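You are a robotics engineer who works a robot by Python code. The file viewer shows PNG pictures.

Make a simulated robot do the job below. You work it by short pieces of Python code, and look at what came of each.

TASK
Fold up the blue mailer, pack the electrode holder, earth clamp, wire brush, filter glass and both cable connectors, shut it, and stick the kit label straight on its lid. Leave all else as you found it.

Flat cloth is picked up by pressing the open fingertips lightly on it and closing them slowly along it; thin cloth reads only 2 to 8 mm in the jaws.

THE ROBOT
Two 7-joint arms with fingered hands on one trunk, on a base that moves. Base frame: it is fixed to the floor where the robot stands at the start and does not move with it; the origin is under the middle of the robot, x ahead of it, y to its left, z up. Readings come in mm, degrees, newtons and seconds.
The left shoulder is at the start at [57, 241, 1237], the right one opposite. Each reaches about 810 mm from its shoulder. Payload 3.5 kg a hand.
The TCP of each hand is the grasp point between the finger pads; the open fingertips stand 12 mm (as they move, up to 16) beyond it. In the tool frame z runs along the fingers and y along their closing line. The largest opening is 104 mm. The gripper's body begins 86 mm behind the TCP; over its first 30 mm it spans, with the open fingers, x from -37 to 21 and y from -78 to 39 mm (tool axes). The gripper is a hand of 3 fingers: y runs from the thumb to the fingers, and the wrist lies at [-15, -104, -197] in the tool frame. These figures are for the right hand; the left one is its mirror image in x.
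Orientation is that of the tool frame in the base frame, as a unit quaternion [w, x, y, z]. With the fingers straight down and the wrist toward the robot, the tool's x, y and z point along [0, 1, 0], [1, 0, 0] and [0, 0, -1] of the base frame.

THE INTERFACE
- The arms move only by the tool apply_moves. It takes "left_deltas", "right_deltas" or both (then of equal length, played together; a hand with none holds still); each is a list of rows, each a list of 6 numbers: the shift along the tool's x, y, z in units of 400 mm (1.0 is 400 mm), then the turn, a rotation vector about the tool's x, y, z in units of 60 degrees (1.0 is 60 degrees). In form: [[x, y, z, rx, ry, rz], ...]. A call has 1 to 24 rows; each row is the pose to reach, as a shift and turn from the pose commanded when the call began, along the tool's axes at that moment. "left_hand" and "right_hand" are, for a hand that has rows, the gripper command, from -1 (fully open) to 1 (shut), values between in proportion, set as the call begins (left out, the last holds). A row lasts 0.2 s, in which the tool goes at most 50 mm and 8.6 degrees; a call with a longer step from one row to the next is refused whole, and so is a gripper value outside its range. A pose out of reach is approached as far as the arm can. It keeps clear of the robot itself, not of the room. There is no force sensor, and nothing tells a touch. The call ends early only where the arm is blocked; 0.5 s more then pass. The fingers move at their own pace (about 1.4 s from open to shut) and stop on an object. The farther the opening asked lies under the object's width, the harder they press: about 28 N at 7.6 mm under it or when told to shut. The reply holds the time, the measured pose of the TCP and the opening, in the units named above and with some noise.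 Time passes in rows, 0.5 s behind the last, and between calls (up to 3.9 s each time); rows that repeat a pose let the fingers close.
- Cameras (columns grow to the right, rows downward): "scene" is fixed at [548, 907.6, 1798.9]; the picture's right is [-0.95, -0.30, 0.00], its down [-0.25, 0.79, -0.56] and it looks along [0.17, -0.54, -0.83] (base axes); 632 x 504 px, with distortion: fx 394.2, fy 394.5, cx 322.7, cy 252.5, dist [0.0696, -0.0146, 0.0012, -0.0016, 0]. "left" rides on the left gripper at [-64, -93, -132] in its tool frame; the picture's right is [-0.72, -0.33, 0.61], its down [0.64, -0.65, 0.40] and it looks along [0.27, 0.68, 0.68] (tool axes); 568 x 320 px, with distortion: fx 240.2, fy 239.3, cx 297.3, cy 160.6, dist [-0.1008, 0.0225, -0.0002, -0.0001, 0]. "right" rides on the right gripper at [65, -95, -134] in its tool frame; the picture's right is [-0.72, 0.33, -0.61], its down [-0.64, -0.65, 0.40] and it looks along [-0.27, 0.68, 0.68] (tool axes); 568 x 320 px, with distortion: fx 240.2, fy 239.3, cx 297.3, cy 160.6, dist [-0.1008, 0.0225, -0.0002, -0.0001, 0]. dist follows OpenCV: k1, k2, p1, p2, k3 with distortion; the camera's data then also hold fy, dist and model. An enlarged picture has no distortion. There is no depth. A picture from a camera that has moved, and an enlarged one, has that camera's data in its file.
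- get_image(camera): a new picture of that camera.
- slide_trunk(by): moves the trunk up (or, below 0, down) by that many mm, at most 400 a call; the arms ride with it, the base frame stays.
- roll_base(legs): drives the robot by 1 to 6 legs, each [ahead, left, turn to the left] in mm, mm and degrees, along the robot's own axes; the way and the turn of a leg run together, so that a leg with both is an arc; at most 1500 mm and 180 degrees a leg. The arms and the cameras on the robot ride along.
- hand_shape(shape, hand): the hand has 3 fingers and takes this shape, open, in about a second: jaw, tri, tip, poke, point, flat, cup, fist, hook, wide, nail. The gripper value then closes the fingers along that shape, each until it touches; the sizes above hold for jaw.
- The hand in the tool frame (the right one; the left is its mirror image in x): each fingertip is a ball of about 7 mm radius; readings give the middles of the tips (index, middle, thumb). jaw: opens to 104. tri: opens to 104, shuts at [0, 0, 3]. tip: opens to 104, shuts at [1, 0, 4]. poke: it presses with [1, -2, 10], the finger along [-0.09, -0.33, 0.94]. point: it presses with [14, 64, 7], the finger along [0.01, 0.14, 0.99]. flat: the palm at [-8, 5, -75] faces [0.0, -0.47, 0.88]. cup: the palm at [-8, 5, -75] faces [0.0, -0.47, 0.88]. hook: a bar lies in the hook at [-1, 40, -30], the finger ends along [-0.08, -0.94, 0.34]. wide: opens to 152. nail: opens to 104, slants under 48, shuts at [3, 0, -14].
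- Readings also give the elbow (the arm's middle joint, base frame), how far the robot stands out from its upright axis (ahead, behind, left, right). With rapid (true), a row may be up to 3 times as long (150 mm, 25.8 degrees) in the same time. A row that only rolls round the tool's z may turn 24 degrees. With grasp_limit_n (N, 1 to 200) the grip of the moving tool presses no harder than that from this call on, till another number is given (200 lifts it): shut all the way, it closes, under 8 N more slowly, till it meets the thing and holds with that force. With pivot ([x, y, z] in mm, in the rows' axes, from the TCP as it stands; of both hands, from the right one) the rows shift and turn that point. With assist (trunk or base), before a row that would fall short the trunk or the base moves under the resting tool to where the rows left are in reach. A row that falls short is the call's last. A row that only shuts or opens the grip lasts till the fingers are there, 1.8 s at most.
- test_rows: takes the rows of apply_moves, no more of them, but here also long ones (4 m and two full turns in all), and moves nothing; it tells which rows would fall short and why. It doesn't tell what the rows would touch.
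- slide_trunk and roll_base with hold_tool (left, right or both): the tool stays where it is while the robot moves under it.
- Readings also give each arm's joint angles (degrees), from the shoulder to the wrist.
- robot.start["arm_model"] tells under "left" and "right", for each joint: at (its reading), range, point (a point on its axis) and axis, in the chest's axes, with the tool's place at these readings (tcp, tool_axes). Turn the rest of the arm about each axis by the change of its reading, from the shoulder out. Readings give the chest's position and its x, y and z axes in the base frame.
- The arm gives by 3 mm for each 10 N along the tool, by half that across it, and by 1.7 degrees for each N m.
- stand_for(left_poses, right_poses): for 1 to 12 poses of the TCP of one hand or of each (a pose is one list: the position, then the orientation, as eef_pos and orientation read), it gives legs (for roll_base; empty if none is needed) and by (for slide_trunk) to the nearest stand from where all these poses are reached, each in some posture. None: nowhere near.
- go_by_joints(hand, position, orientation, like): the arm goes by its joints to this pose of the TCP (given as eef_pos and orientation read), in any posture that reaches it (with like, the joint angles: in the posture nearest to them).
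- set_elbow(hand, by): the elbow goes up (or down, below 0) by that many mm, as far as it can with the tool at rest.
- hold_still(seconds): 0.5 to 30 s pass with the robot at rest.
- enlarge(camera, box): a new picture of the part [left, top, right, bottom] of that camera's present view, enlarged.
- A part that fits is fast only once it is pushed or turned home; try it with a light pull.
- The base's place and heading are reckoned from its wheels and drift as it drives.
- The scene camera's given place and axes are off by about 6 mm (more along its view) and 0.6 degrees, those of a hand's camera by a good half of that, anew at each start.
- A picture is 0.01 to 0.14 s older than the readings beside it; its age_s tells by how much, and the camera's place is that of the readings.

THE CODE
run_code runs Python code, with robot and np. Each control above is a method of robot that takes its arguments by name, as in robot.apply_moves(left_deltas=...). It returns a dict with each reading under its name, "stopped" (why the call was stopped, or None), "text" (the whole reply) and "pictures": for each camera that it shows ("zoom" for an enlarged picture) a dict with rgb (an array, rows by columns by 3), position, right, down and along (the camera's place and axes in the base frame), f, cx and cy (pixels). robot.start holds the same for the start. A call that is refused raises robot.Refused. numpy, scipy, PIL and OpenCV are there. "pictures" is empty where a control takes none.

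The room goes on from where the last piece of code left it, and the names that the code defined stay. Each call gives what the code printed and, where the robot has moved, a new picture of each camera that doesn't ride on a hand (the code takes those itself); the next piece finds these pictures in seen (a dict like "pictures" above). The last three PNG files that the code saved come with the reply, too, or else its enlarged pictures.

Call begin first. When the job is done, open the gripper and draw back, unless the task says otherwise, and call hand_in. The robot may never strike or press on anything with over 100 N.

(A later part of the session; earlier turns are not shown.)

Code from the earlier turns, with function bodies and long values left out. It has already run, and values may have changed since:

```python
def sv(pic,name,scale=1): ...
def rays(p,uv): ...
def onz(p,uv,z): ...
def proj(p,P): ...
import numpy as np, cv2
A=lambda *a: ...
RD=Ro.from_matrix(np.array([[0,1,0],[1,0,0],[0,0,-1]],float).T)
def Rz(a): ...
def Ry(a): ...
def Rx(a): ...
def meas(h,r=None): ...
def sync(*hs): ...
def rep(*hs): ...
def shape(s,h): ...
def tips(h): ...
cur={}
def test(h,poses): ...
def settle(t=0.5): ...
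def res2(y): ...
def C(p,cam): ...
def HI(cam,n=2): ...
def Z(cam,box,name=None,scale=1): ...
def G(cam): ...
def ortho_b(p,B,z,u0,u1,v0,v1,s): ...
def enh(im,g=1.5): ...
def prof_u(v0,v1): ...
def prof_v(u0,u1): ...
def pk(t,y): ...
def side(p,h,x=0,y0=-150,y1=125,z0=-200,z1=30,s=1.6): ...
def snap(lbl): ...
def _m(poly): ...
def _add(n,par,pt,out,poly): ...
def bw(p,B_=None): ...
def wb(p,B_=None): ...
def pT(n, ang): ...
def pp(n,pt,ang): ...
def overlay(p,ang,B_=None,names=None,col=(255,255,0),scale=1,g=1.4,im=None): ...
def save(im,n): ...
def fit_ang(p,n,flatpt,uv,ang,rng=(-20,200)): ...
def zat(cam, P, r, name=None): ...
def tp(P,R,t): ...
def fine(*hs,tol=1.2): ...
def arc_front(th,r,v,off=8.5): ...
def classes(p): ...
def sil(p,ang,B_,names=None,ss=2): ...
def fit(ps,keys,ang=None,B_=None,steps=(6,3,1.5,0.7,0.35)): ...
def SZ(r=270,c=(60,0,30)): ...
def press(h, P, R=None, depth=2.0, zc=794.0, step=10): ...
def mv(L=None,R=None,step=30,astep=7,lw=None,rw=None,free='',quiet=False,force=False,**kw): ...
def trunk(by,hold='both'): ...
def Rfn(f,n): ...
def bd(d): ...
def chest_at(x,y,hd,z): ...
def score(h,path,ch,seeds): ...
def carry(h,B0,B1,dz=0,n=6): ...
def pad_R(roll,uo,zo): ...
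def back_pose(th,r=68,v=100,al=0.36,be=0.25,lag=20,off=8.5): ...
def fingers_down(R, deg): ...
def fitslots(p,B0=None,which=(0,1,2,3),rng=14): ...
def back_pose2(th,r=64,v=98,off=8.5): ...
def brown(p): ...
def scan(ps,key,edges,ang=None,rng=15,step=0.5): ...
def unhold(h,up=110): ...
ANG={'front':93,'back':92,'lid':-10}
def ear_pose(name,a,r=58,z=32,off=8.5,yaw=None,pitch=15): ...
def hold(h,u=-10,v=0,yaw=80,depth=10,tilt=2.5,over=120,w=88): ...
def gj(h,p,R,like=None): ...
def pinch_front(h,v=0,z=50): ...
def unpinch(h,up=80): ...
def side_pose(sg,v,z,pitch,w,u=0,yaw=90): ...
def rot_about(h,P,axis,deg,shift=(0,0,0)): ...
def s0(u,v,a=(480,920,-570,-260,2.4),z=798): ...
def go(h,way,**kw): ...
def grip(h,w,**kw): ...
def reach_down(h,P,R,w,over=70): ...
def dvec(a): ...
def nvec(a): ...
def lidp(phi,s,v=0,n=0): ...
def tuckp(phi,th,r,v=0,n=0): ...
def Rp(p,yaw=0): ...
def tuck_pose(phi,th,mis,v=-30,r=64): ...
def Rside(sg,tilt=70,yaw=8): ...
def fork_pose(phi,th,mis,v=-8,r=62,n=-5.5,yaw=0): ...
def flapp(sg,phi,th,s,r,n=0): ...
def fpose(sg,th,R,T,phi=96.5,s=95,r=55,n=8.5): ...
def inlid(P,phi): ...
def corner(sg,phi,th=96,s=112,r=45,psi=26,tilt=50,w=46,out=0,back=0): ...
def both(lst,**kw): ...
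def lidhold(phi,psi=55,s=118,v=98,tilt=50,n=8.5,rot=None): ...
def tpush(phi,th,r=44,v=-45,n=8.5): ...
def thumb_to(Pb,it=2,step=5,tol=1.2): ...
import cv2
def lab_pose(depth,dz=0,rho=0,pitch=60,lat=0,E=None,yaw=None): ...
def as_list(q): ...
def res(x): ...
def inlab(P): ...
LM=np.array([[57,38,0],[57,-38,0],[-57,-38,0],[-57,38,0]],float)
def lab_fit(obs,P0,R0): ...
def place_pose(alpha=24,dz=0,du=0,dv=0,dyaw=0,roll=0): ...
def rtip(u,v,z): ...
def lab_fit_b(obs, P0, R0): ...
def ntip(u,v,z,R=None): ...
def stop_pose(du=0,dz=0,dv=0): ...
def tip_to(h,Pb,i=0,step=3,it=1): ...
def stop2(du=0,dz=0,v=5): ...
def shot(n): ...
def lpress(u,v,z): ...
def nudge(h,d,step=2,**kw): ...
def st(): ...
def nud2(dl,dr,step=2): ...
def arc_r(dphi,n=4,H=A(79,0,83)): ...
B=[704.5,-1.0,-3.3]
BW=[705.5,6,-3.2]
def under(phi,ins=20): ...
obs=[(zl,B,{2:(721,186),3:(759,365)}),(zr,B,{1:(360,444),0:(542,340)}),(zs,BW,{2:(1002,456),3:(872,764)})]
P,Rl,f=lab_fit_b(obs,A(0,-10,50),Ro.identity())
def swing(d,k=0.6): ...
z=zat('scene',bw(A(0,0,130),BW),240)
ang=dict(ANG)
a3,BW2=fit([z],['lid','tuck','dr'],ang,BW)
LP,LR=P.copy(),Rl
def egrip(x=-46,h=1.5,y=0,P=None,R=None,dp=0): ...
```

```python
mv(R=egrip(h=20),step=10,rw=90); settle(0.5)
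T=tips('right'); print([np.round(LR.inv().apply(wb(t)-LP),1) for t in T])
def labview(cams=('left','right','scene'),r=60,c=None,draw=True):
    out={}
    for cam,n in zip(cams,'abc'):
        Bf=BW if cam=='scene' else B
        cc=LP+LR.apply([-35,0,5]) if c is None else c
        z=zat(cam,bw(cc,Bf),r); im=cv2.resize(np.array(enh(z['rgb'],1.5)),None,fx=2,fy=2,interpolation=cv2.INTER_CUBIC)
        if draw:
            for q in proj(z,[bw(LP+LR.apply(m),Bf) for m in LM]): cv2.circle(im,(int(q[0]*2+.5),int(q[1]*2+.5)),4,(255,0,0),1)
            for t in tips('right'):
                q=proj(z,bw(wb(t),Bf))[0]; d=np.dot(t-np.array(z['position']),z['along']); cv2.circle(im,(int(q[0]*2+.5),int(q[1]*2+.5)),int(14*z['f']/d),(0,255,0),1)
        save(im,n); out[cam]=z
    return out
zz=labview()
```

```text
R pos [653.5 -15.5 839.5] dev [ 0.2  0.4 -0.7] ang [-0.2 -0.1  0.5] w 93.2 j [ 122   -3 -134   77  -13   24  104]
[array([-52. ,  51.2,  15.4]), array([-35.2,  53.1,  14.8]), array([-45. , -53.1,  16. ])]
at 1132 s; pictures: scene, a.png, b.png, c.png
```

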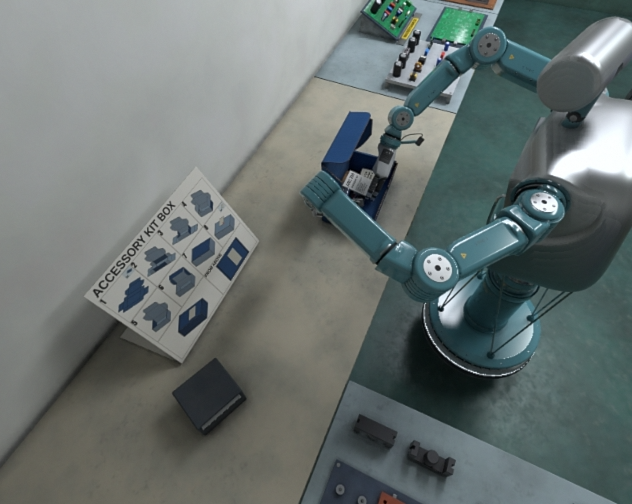

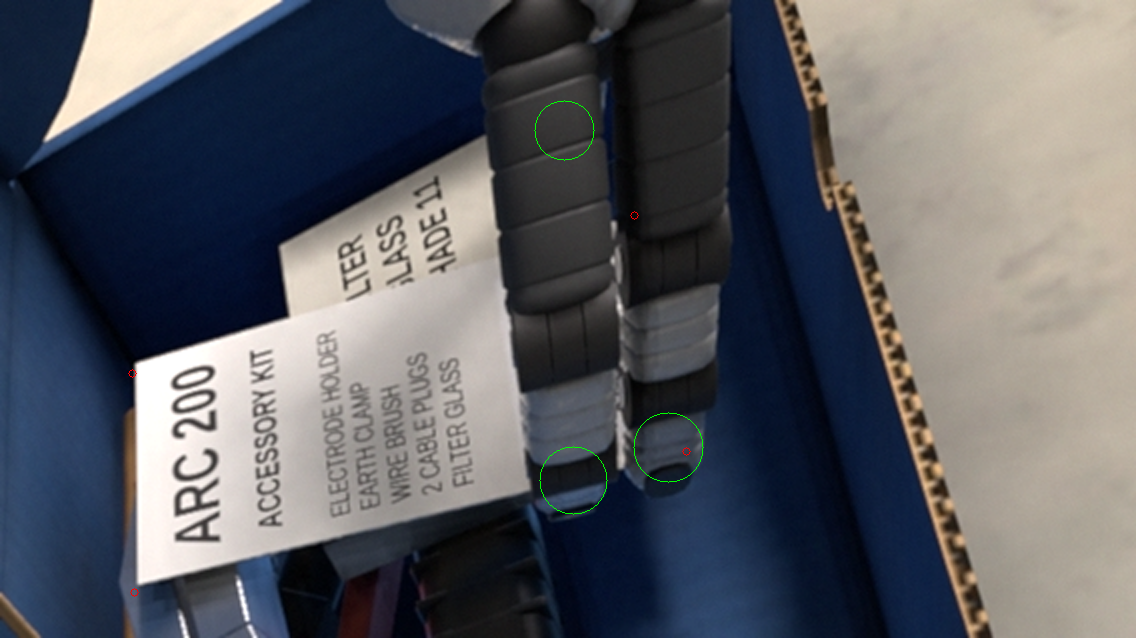

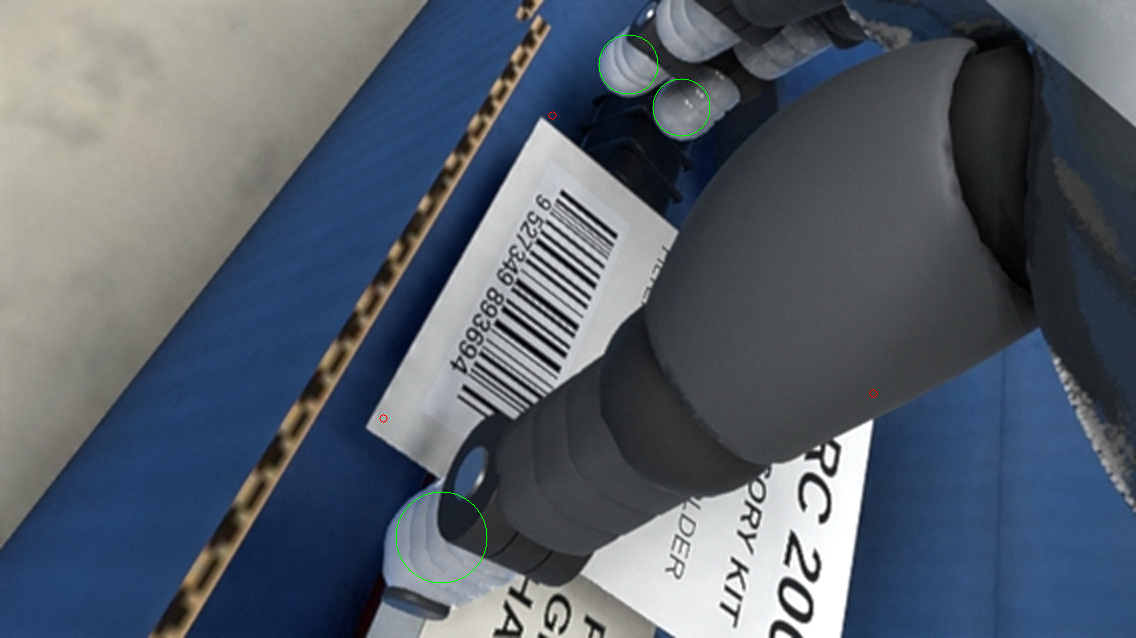

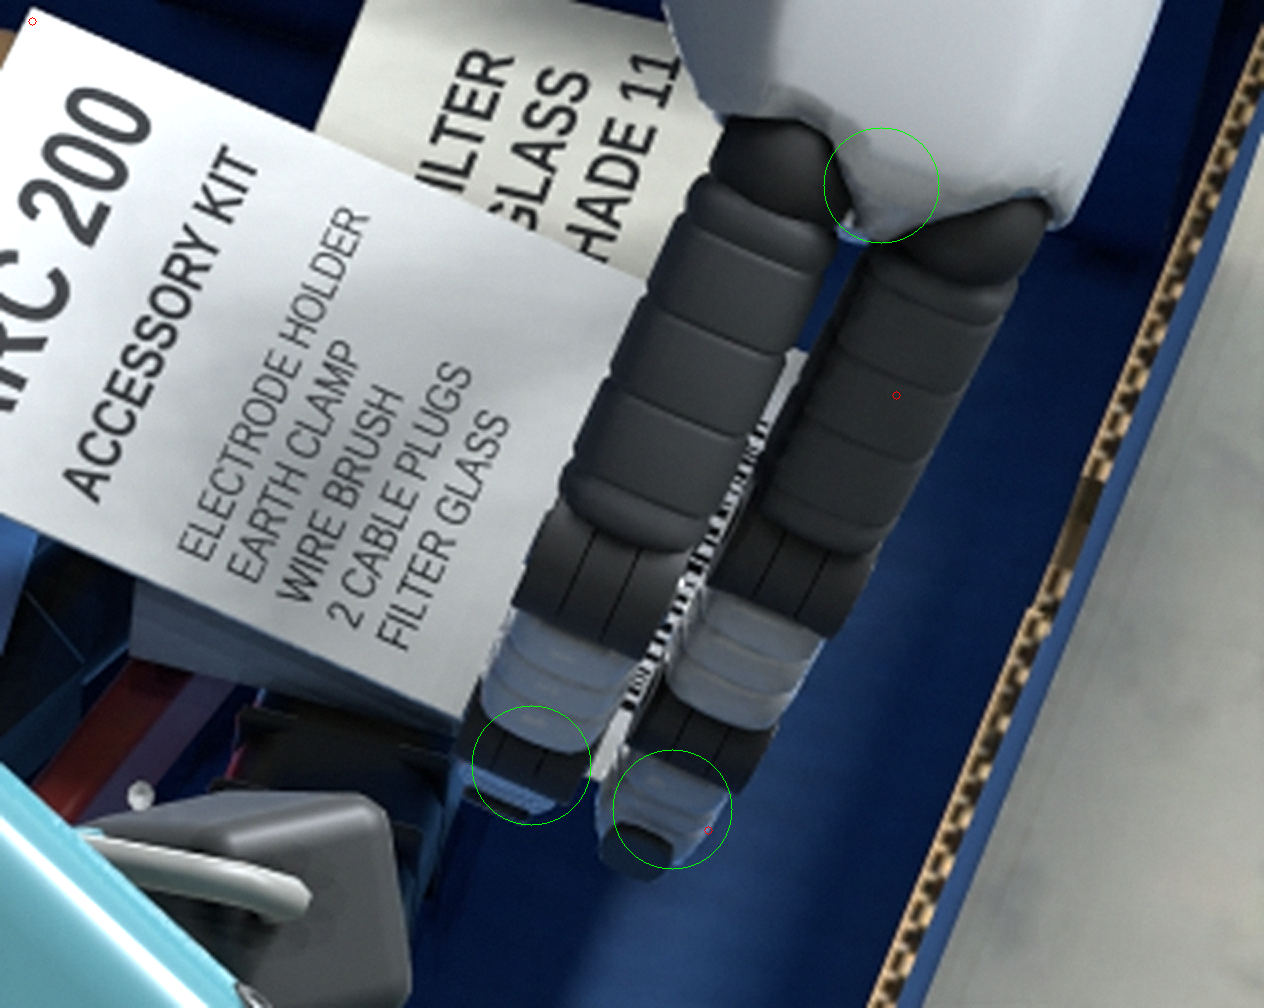

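```python
obs2=[(zz['left'],B,{1:(135,363),0:(139,586)}),(zz['right'],B,{3:(541,118),2:(366,427)}),(zz['scene'],BW,{1:(32,6)})]
for o in (obs2,obs2+obs,obs2[:2]+obs[:1]):
    P,Rl,f=lab_fit_b(o,LP,LR); print(np.round(P,1),Rl.as_euler('ZYX',degrees=True),np.round(f,1)); print(np.round(P+Rl.apply(LM),1).tolist())
```

```text
[ -2.1 -18.5  48.8] [  0.  -14.1   0.9] [-4.5  2.9 -1.9 -2.9 -2.7  2.4  4.9  0.8  5.1  3.1]
[[53.0, 19.5, 63.3], [53.4, -56.4, 62.1], [-57.2, -56.5, 34.3], [-57.5, 19.5, 35.5]]
[ -1.7 -19.9  48.5] [ -0.6 -12.3   0.6] [-2.6  3.6 -2.8 -0.7  1.   4.6  6.2  2.9  6.7  3.5 -4.6  3.4 -1.8  0.3  1.9  2.7 -1.   0.5  4.2  2.   4.3  1.3]
[[54.3, 17.6, 60.9], [53.7, -58.4, 60.2], [-57.7, -57.3, 36.0], [-57.1, 18.7, 36.7]]
[ -2.6 -20.2  48.2] [ -0.9 -11.9   0.3] [ 1.8  1.   0.5 -1.8 -0.9  2.6  2.3 -1.  -0.5  0.7  0.9 -0.7]
[[53.8, 16.9, 60.2], [52.7, -59.1, 59.8], [-58.9, -57.3, 36.3], [-57.8, 18.7, 36.7]]
at 1132 s; pictures: none, as the robot has not moved
```

```python
LP,LR=P.copy(),Rl
for zt in (41,43,45):
    print(zt,[np.round(wb(onz(zz['right'],[[(u-.5)/2,(v-.5)/2]],780+zt)[0]),1) for u,v in ((418,637),(432,618))], np.round(wb(onz(zz['left'],[[(279-.5)/2,(245-.5)/2]],780+zt)[0]),1))
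# holder grip front edge
for zt in (15,25,33):
    print('holder',zt,np.round(wb(onz(zz['right'],[[583/2,145/2]],780+zt)[0]),1),np.round(wb(onz(zz['right'],[[625/2,175/2]],780+zt)[0]),1),np.round(wb(onz(zz['left'],[[545/2,560/2]],780+zt)[0]),1))
z=zat('right',bw(A(-35,-80,42)),45); save(cv2.resize(np.array(enh(z['rgb'],1.6)),None,fx=2,fy=2,interpolation=cv2.INTER_CUBIC),'a'); zg=z
z=zat('right',bw(A(-35,35,32)),35); save(cv2.resize(np.array(enh(z['rgb'],3)),None,fx=2,fy=2,interpolation=cv2.INTER_CUBIC),'b'); zh=z
```

```text
41 [array([-35.1, -80. ,  41. ]), array([-34. , -76.7,  41. ])] [  19.8 -102.3   41. ]
43 [array([-36.6, -80.5,  43. ]), array([-35.6, -77.2,  43. ])] [ 19.2 -99.5  43. ]
45 [array([-38.1, -81. ,  45. ]), array([-37.1, -77.7,  45. ])] [ 18.7 -96.7  45. ]
holder 15 [-29.9  44.2  15. ] [-12.6  48.5  15. ] [-25.   13.3  15. ]
holder 25 [-36.5  34.7  25. ] [-20.2  38.7  25. ] [-26.2  22.6  25. ]
holder 33 [-41.7  27.1  33. ] [-26.4  30.9  33. ] [-27.3  30.   33. ]
at 1132 s; pictures: a.png, b.png
```

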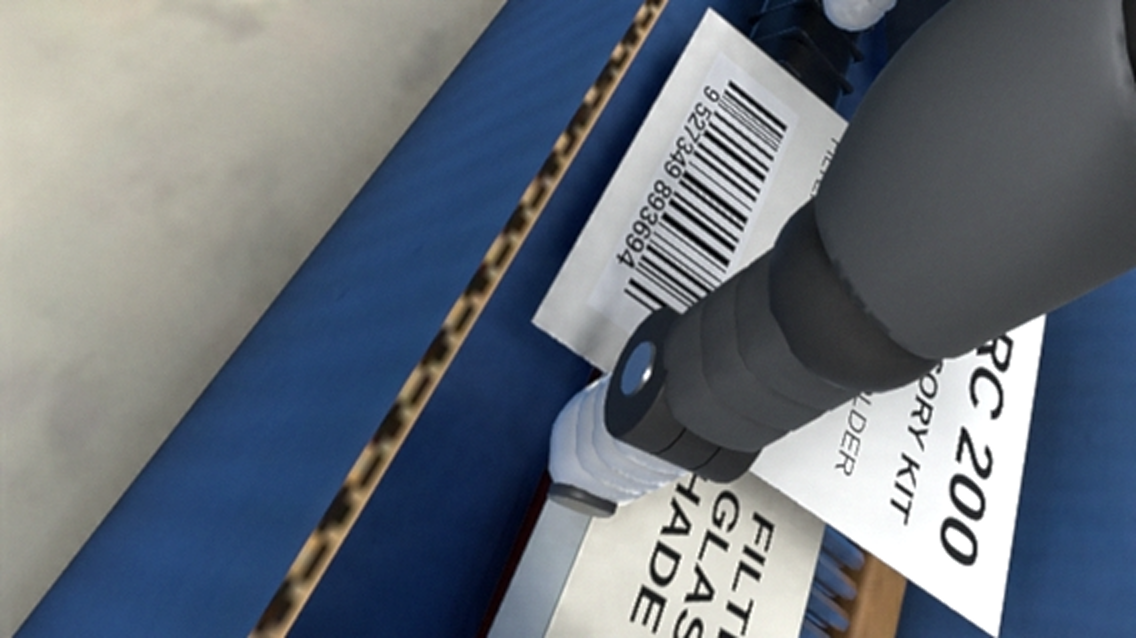

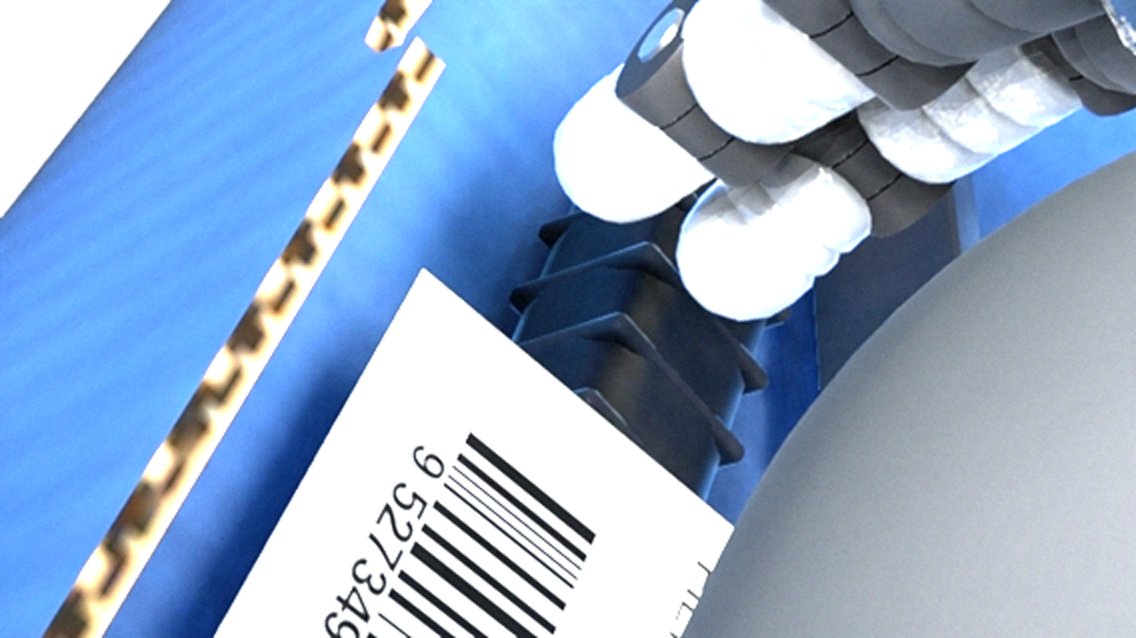

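```python
pm,Rm=meas('right')
def on_toolx(pic,uv,x):
    d=Rm.inv().apply(rays(pic,[[(uv[0]-.5)/2,(uv[1]-.5)/2]])[0]); o=Rm.inv().apply(np.array(pic['position'])-pm)
    return o+d*(x-o[0])/d[0]
for x in (7,8,9): print('thumb pin',on_toolx(zg,(637,365),x))
for x in (14,15,16): print('index pin',on_toolx(zh,(660,35),x))
print([np.round(Rm.inv().apply(t-pm),1) for t in tips('right')])
sv(G('right'),'b',2)
```

```text
thumb pin [  7.  -48.3 -11.6]
thumb pin [  8.  -49.1 -13.8]
thumb pin [  9.  -49.9 -16. ]
index pin [ 14.   49.5 -12.2]
index pin [ 15.   46.6 -14.7]
index pin [ 16.   43.7 -17.2]
[array([ 5.8, 51. ,  3.8]), array([-11.1,  52.8,   4.4]), array([ -0.3, -53.3,   3.4])]
at 1132 s; pictures: b.png
```

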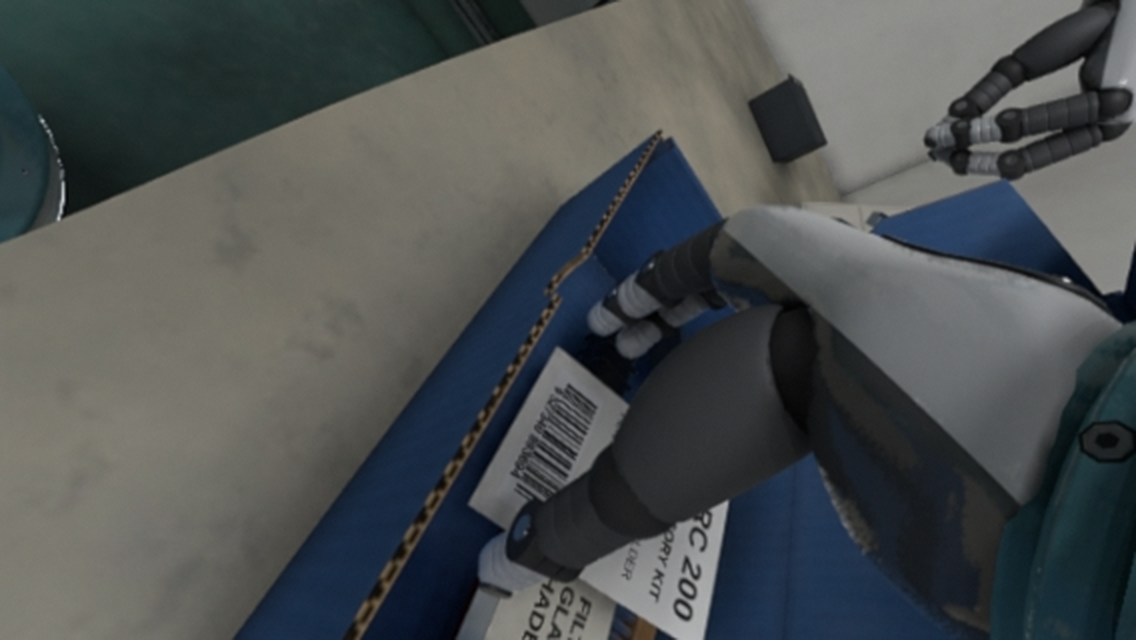

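```python
mv(R=egrip(x=-45,h=8),step=4)
mv(R=egrip(x=-45,h=2.0),step=3); settle(0.5)
def ltips(): 
    T=[np.round(LR.inv().apply(wb(t)-LP),1) for t in tips('right')]; print(T); return T
ltips()
zz=labview()
```

```text
R pos [655.7 -18.2 826.3] dev [ 0.5 -0.5 -0.5] ang [0.2 0.3 0.5] w 93.1 j [ 118   -2 -132   76  -22   24  107]
R pos [658.2 -17.1 820.5] dev [ 1.7  0.7 -0.4] ang [ 0.2 -0.3  0.4] w 93.2 j [ 118   -2 -131   76  -25   23  110]
[array([-49.9,  51.7,  -1.8]), array([-33. ,  53.6,  -2.3]), array([-43.2, -52.5,  -1.8])]
(h, w, **kw)
at 1135 s; pictures: scene, a.png, b.png, c.png
```

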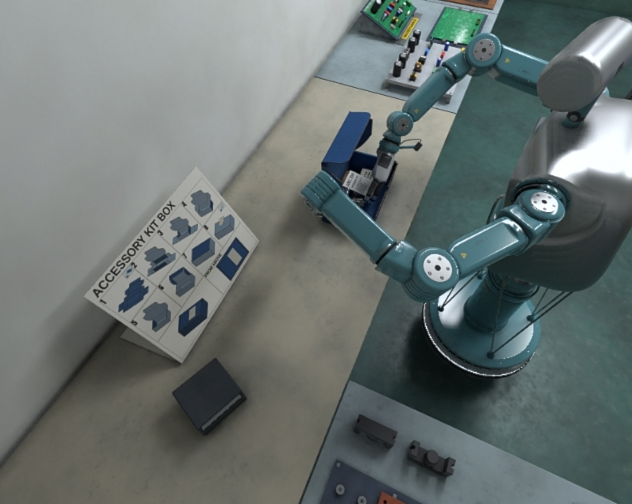

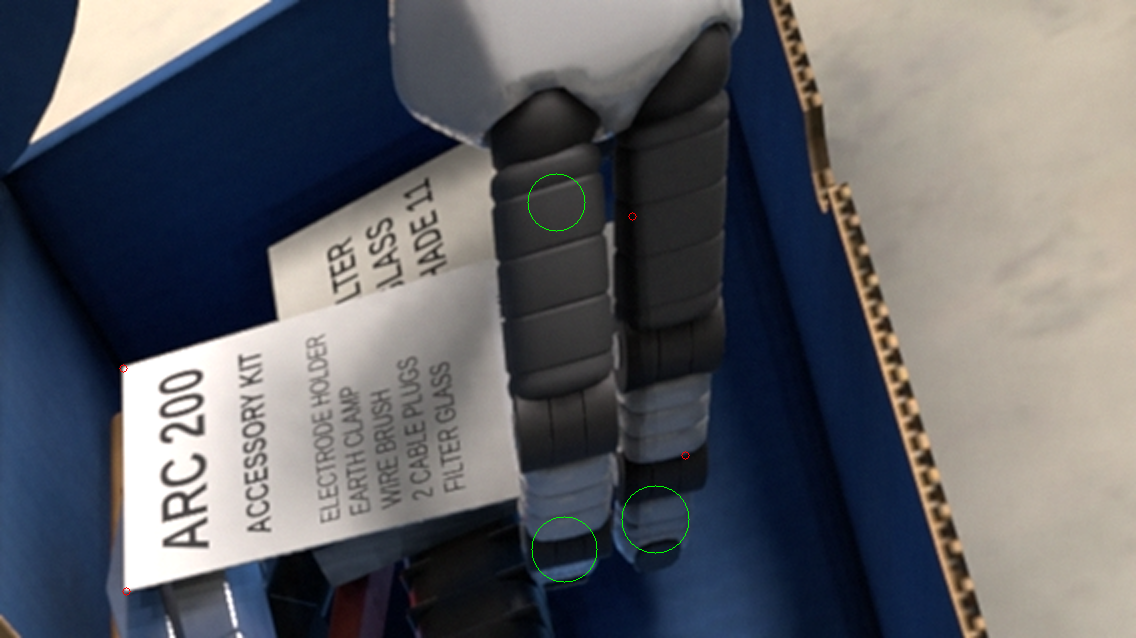

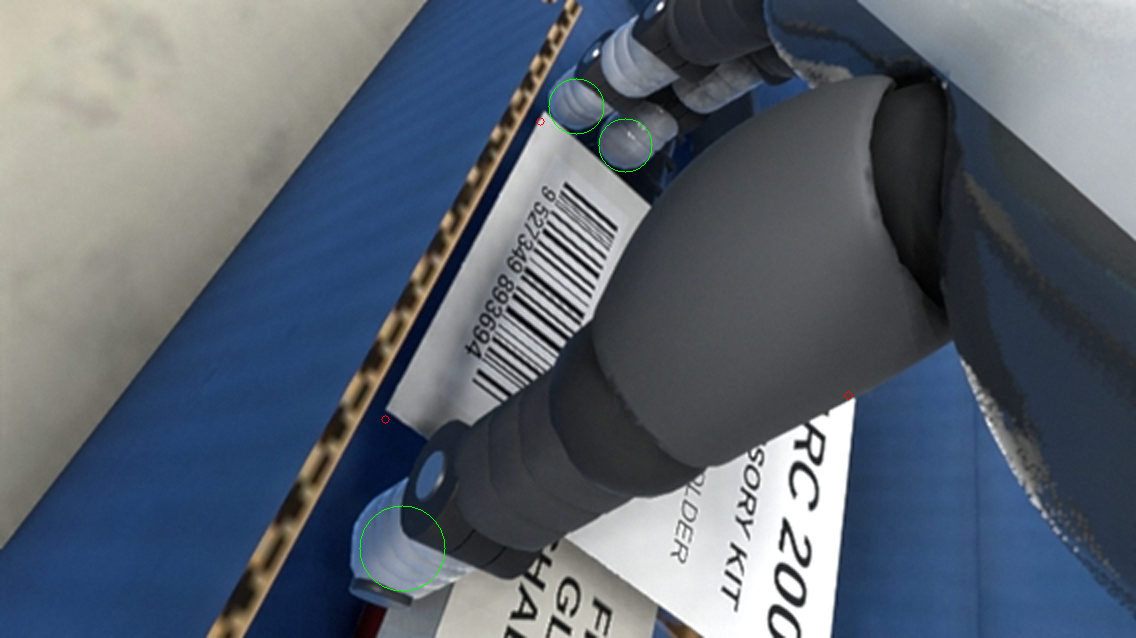

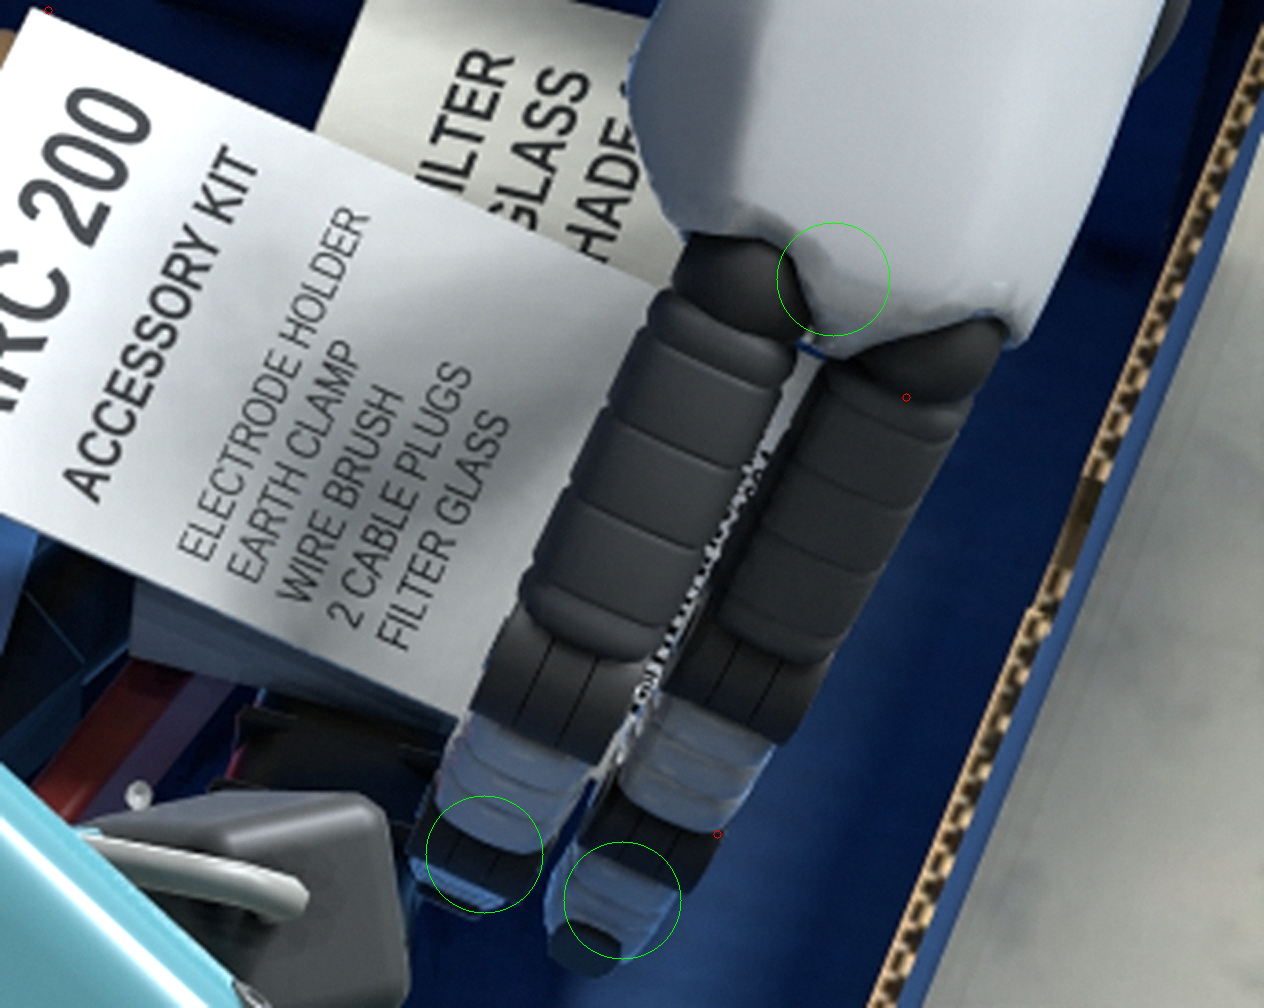

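```python
grip('right',79,grasp_limit_n=2); ltips()
grip('right',68,grasp_limit_n=2); ltips()
for k in range(2):
    settle(1.0); rep('right'); ltips()
zz=labview()
```

```text
R pos [657.8 -17.1 821. ] dev [1.3 0.7 0.1] ang [ 0.2 -0.3  0.4] w 80.6 j [ 118   -2 -131   76  -25   23  110]
[array([-49.7,  46.1,  -1.6]), array([-33.1,  47. ,  -2.2]), array([-43.8, -47.3,  -1.6])]
R pos [657.8 -17.1 821. ] dev [1.3 0.7 0.1] ang [ 0.2 -0.3  0.4] w 71.2 j [ 118   -2 -131   76  -25   23  110]
[array([-49.6,  40.5,  -2.2]), array([-32.6,  41.1,  -2.4]), array([-43.6, -43.5,  -1. ])]
R pos [657.8 -17.1 821. ] dev [1.3 0.7 0.1] ang [ 0.2 -0.3  0.4] w 67.6 j [ 118   -2 -131   76  -25   23  110]
[array([-50.3,  39.8,  -2.3]), array([-33.6,  39. ,  -2.6]), array([-43.6, -43.5,  -1. ])]
R pos [657.8 -17.1 821. ] dev [1.3 0.7 0.1] ang [ 0.2 -0.3  0.4] w 67.6 j [ 118   -2 -131   76  -25   23  110]
[array([-50.3,  39.8,  -2.3]), array([-33.6,  39. ,  -2.6]), array([-43.6, -43.5,  -1. ])]
at 1139 s; pictures: scene, a.png, b.png, c.png
```

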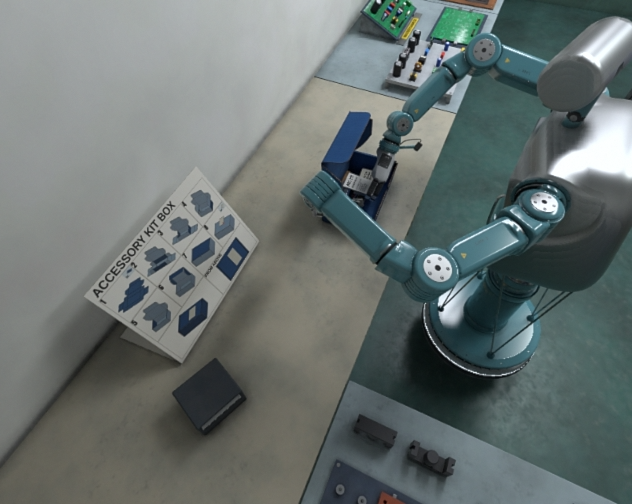

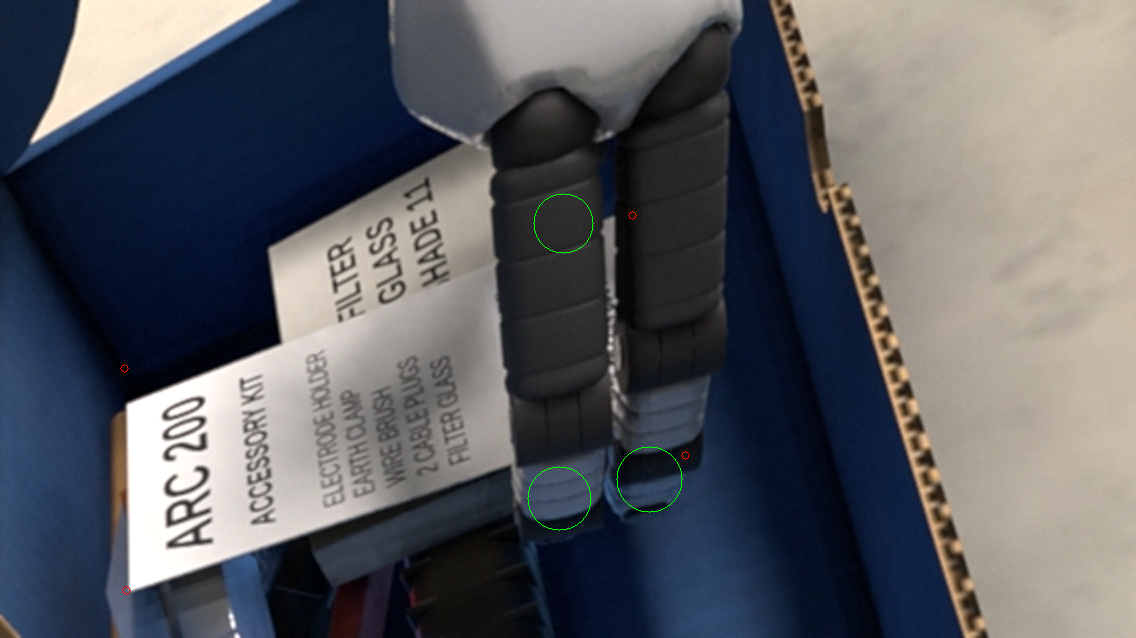

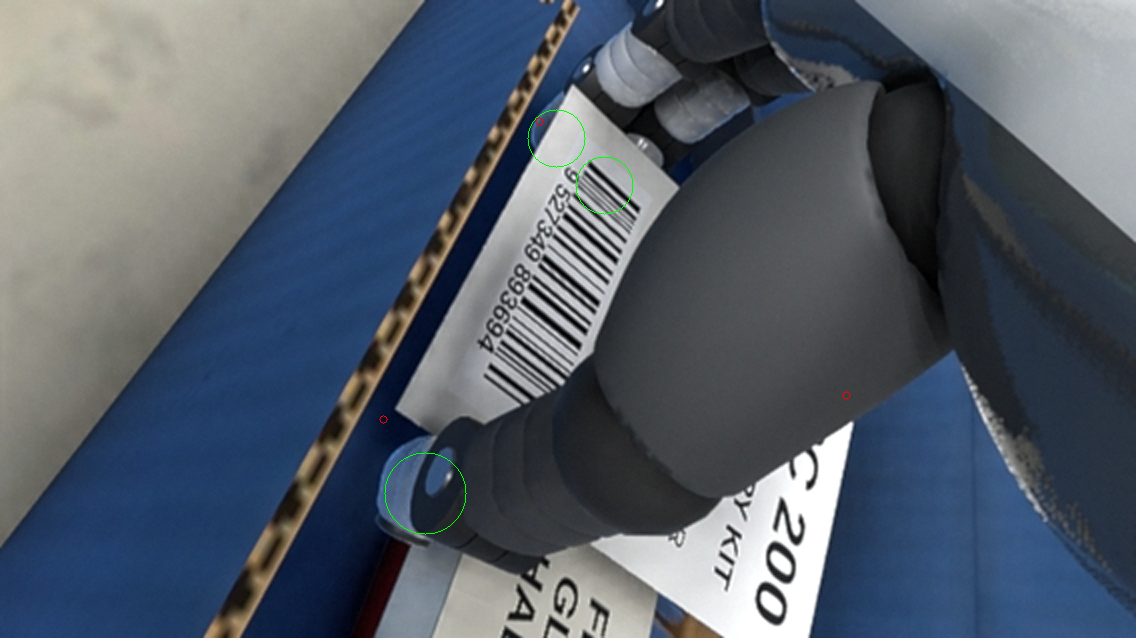

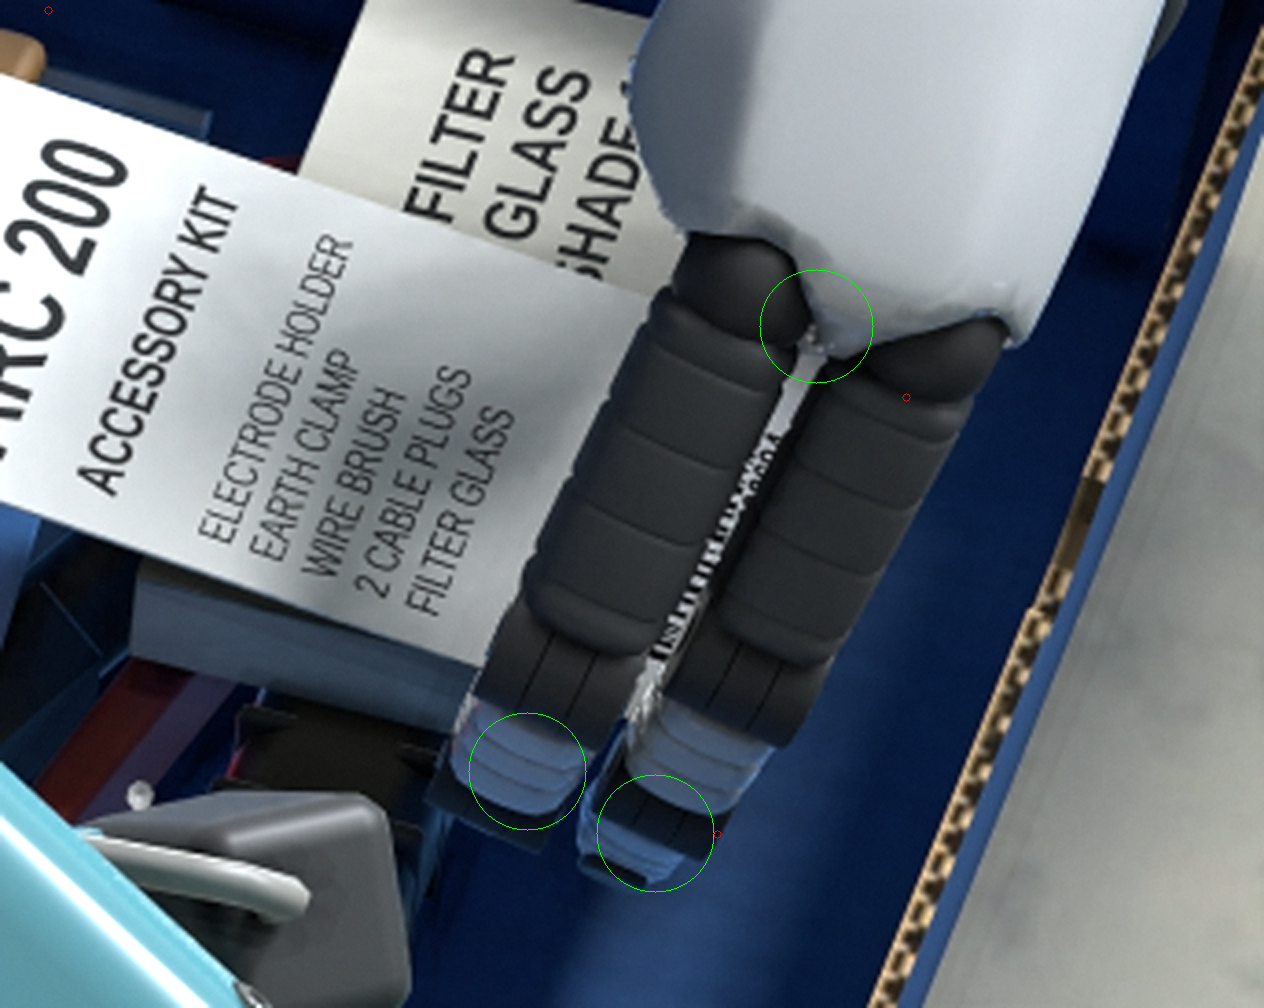

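```python
zs3=zat('scene',bw(A(0,-15,55),BW),85); save(cv2.resize(np.array(enh(zs3['rgb'],1.3)),None,fx=2,fy=2,interpolation=cv2.INTER_CUBIC),'c')
obs3=[(zz['left'],B,{1:(126,402),0:(131,591)}),(zz['right'],B,{3:(573,85),2:(396,409)})]
P,Rl,f=lab_fit_b(obs3,LP,LR); print(np.round(P,1),Rl.as_euler('ZYX',degrees=True),np.round(f,1)); print(np.round(P+Rl.apply(LM),1).tolist())
pm,Rm=meas('right')
for s in (38,-38):
    print('edge in tool',np.round(Rm.inv().apply(bw(P+Rl.apply([-44,s,0]))-pm),1))
print([np.round(Rm.inv().apply(t-pm),1) for t in tips('right')])
print('thumb pin',on_toolx(zz['right'],(440,473),8.5),'index pin',on_toolx(zz['right'],(587,68),14),'index pip',on_toolx(zz['right'],(653,5),17))
```

```text
[ -4.4 -15.9  52.5] [ 1.9 -8.4  8.6] [ 1.6  1.5  0.8 -2.3 -1.4  2.3  2.5 -0.9]
[[49.9, 23.5, 66.4], [54.0, -51.6, 55.2], [-58.7, -55.2, 38.6], [-62.8, 19.8, 49.8]]
edge in tool [  2.3  39.1 -11.1]
edge in tool [ -0.1 -36.    0.2]
[array([ 6.4, 39.1,  4.3]), array([-10.3,  38.2,   4.6]), array([  0.2, -44.3,   2.6])]
thumb pin [  8.5 -47.5 -16.8] index pin [ 14.   46.6 -12. ] index pip [ 17.   47.3 -36.5]
at 1139 s; pictures: c.png
```

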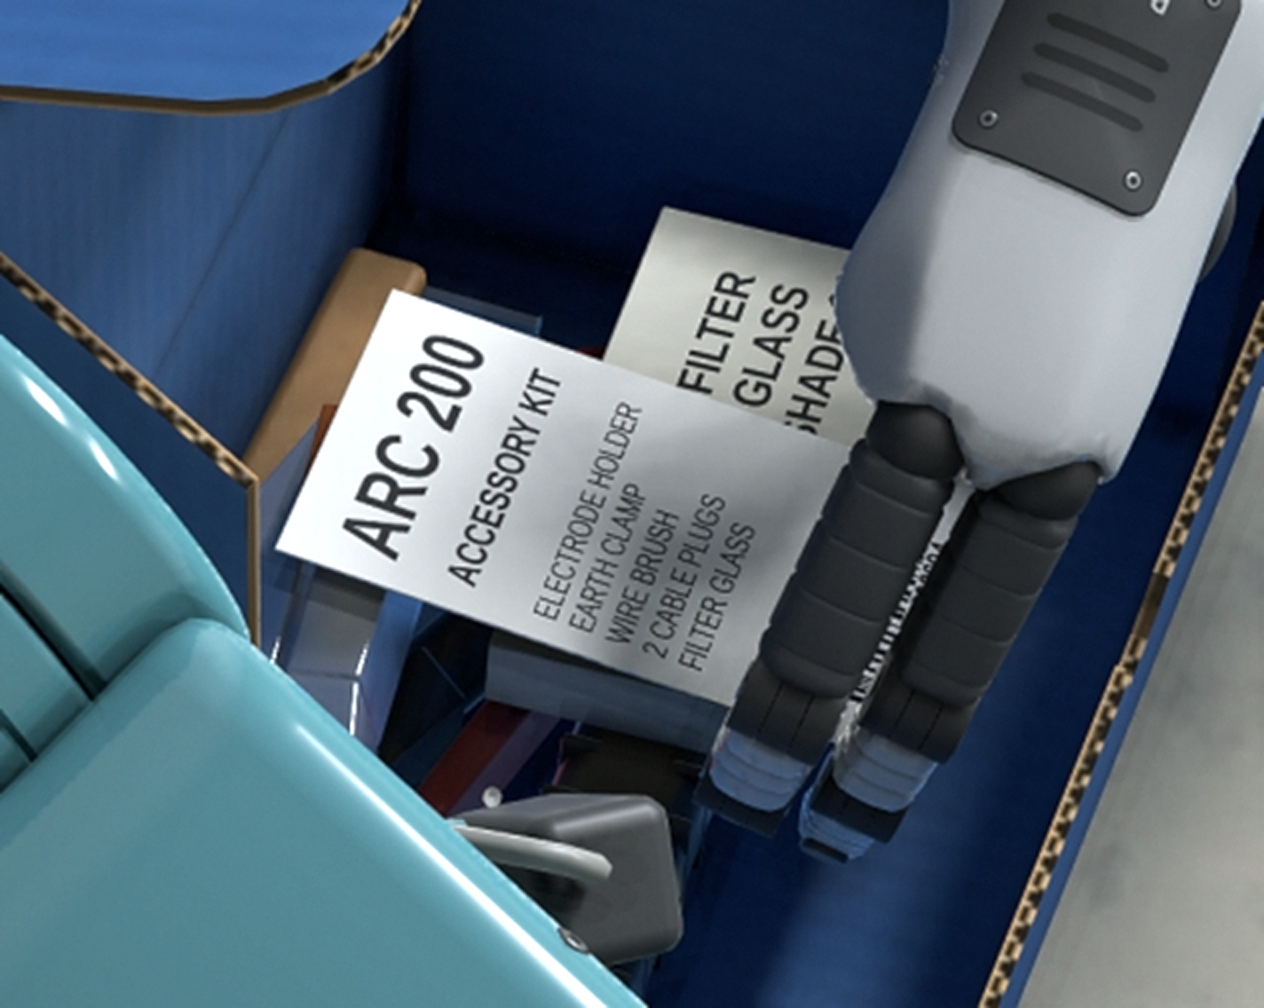

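```python
p0,R0=cur['right']; piv=A(0,39,-11); Pv=p0+R0.apply(piv)
def rolled(r,du=0): return tp(Pv+bd(A(du,0,0)),R0*Rx(-r),piv)
# check sign: thumb must go down
for r in (0,9):
    p,R=rolled(r); print(r,wb(p+R.apply([0,-44,3])))
```

```text
0 [-47.  -63.5  37.7]
9 [-44.3 -60.2  25.2]
at 1139 s; pictures: none, as the robot has not moved
```

```python
mv(R=[rolled(3,-1),rolled(6,-2),rolled(9,-3)],step=2,astep=1.5); settle(0.5)
LP,LR=P.copy(),Rl
zz=labview()
```

```text
R pos [656.2 -15.9 816.6] dev [ 1.4 -0.5  1.5] ang [-0.  -0.3  0.2] w 67.0 j [ 110    6 -123   77  -26   23  101]
at 1141 s; pictures: scene, a.png, b.png, c.png
```

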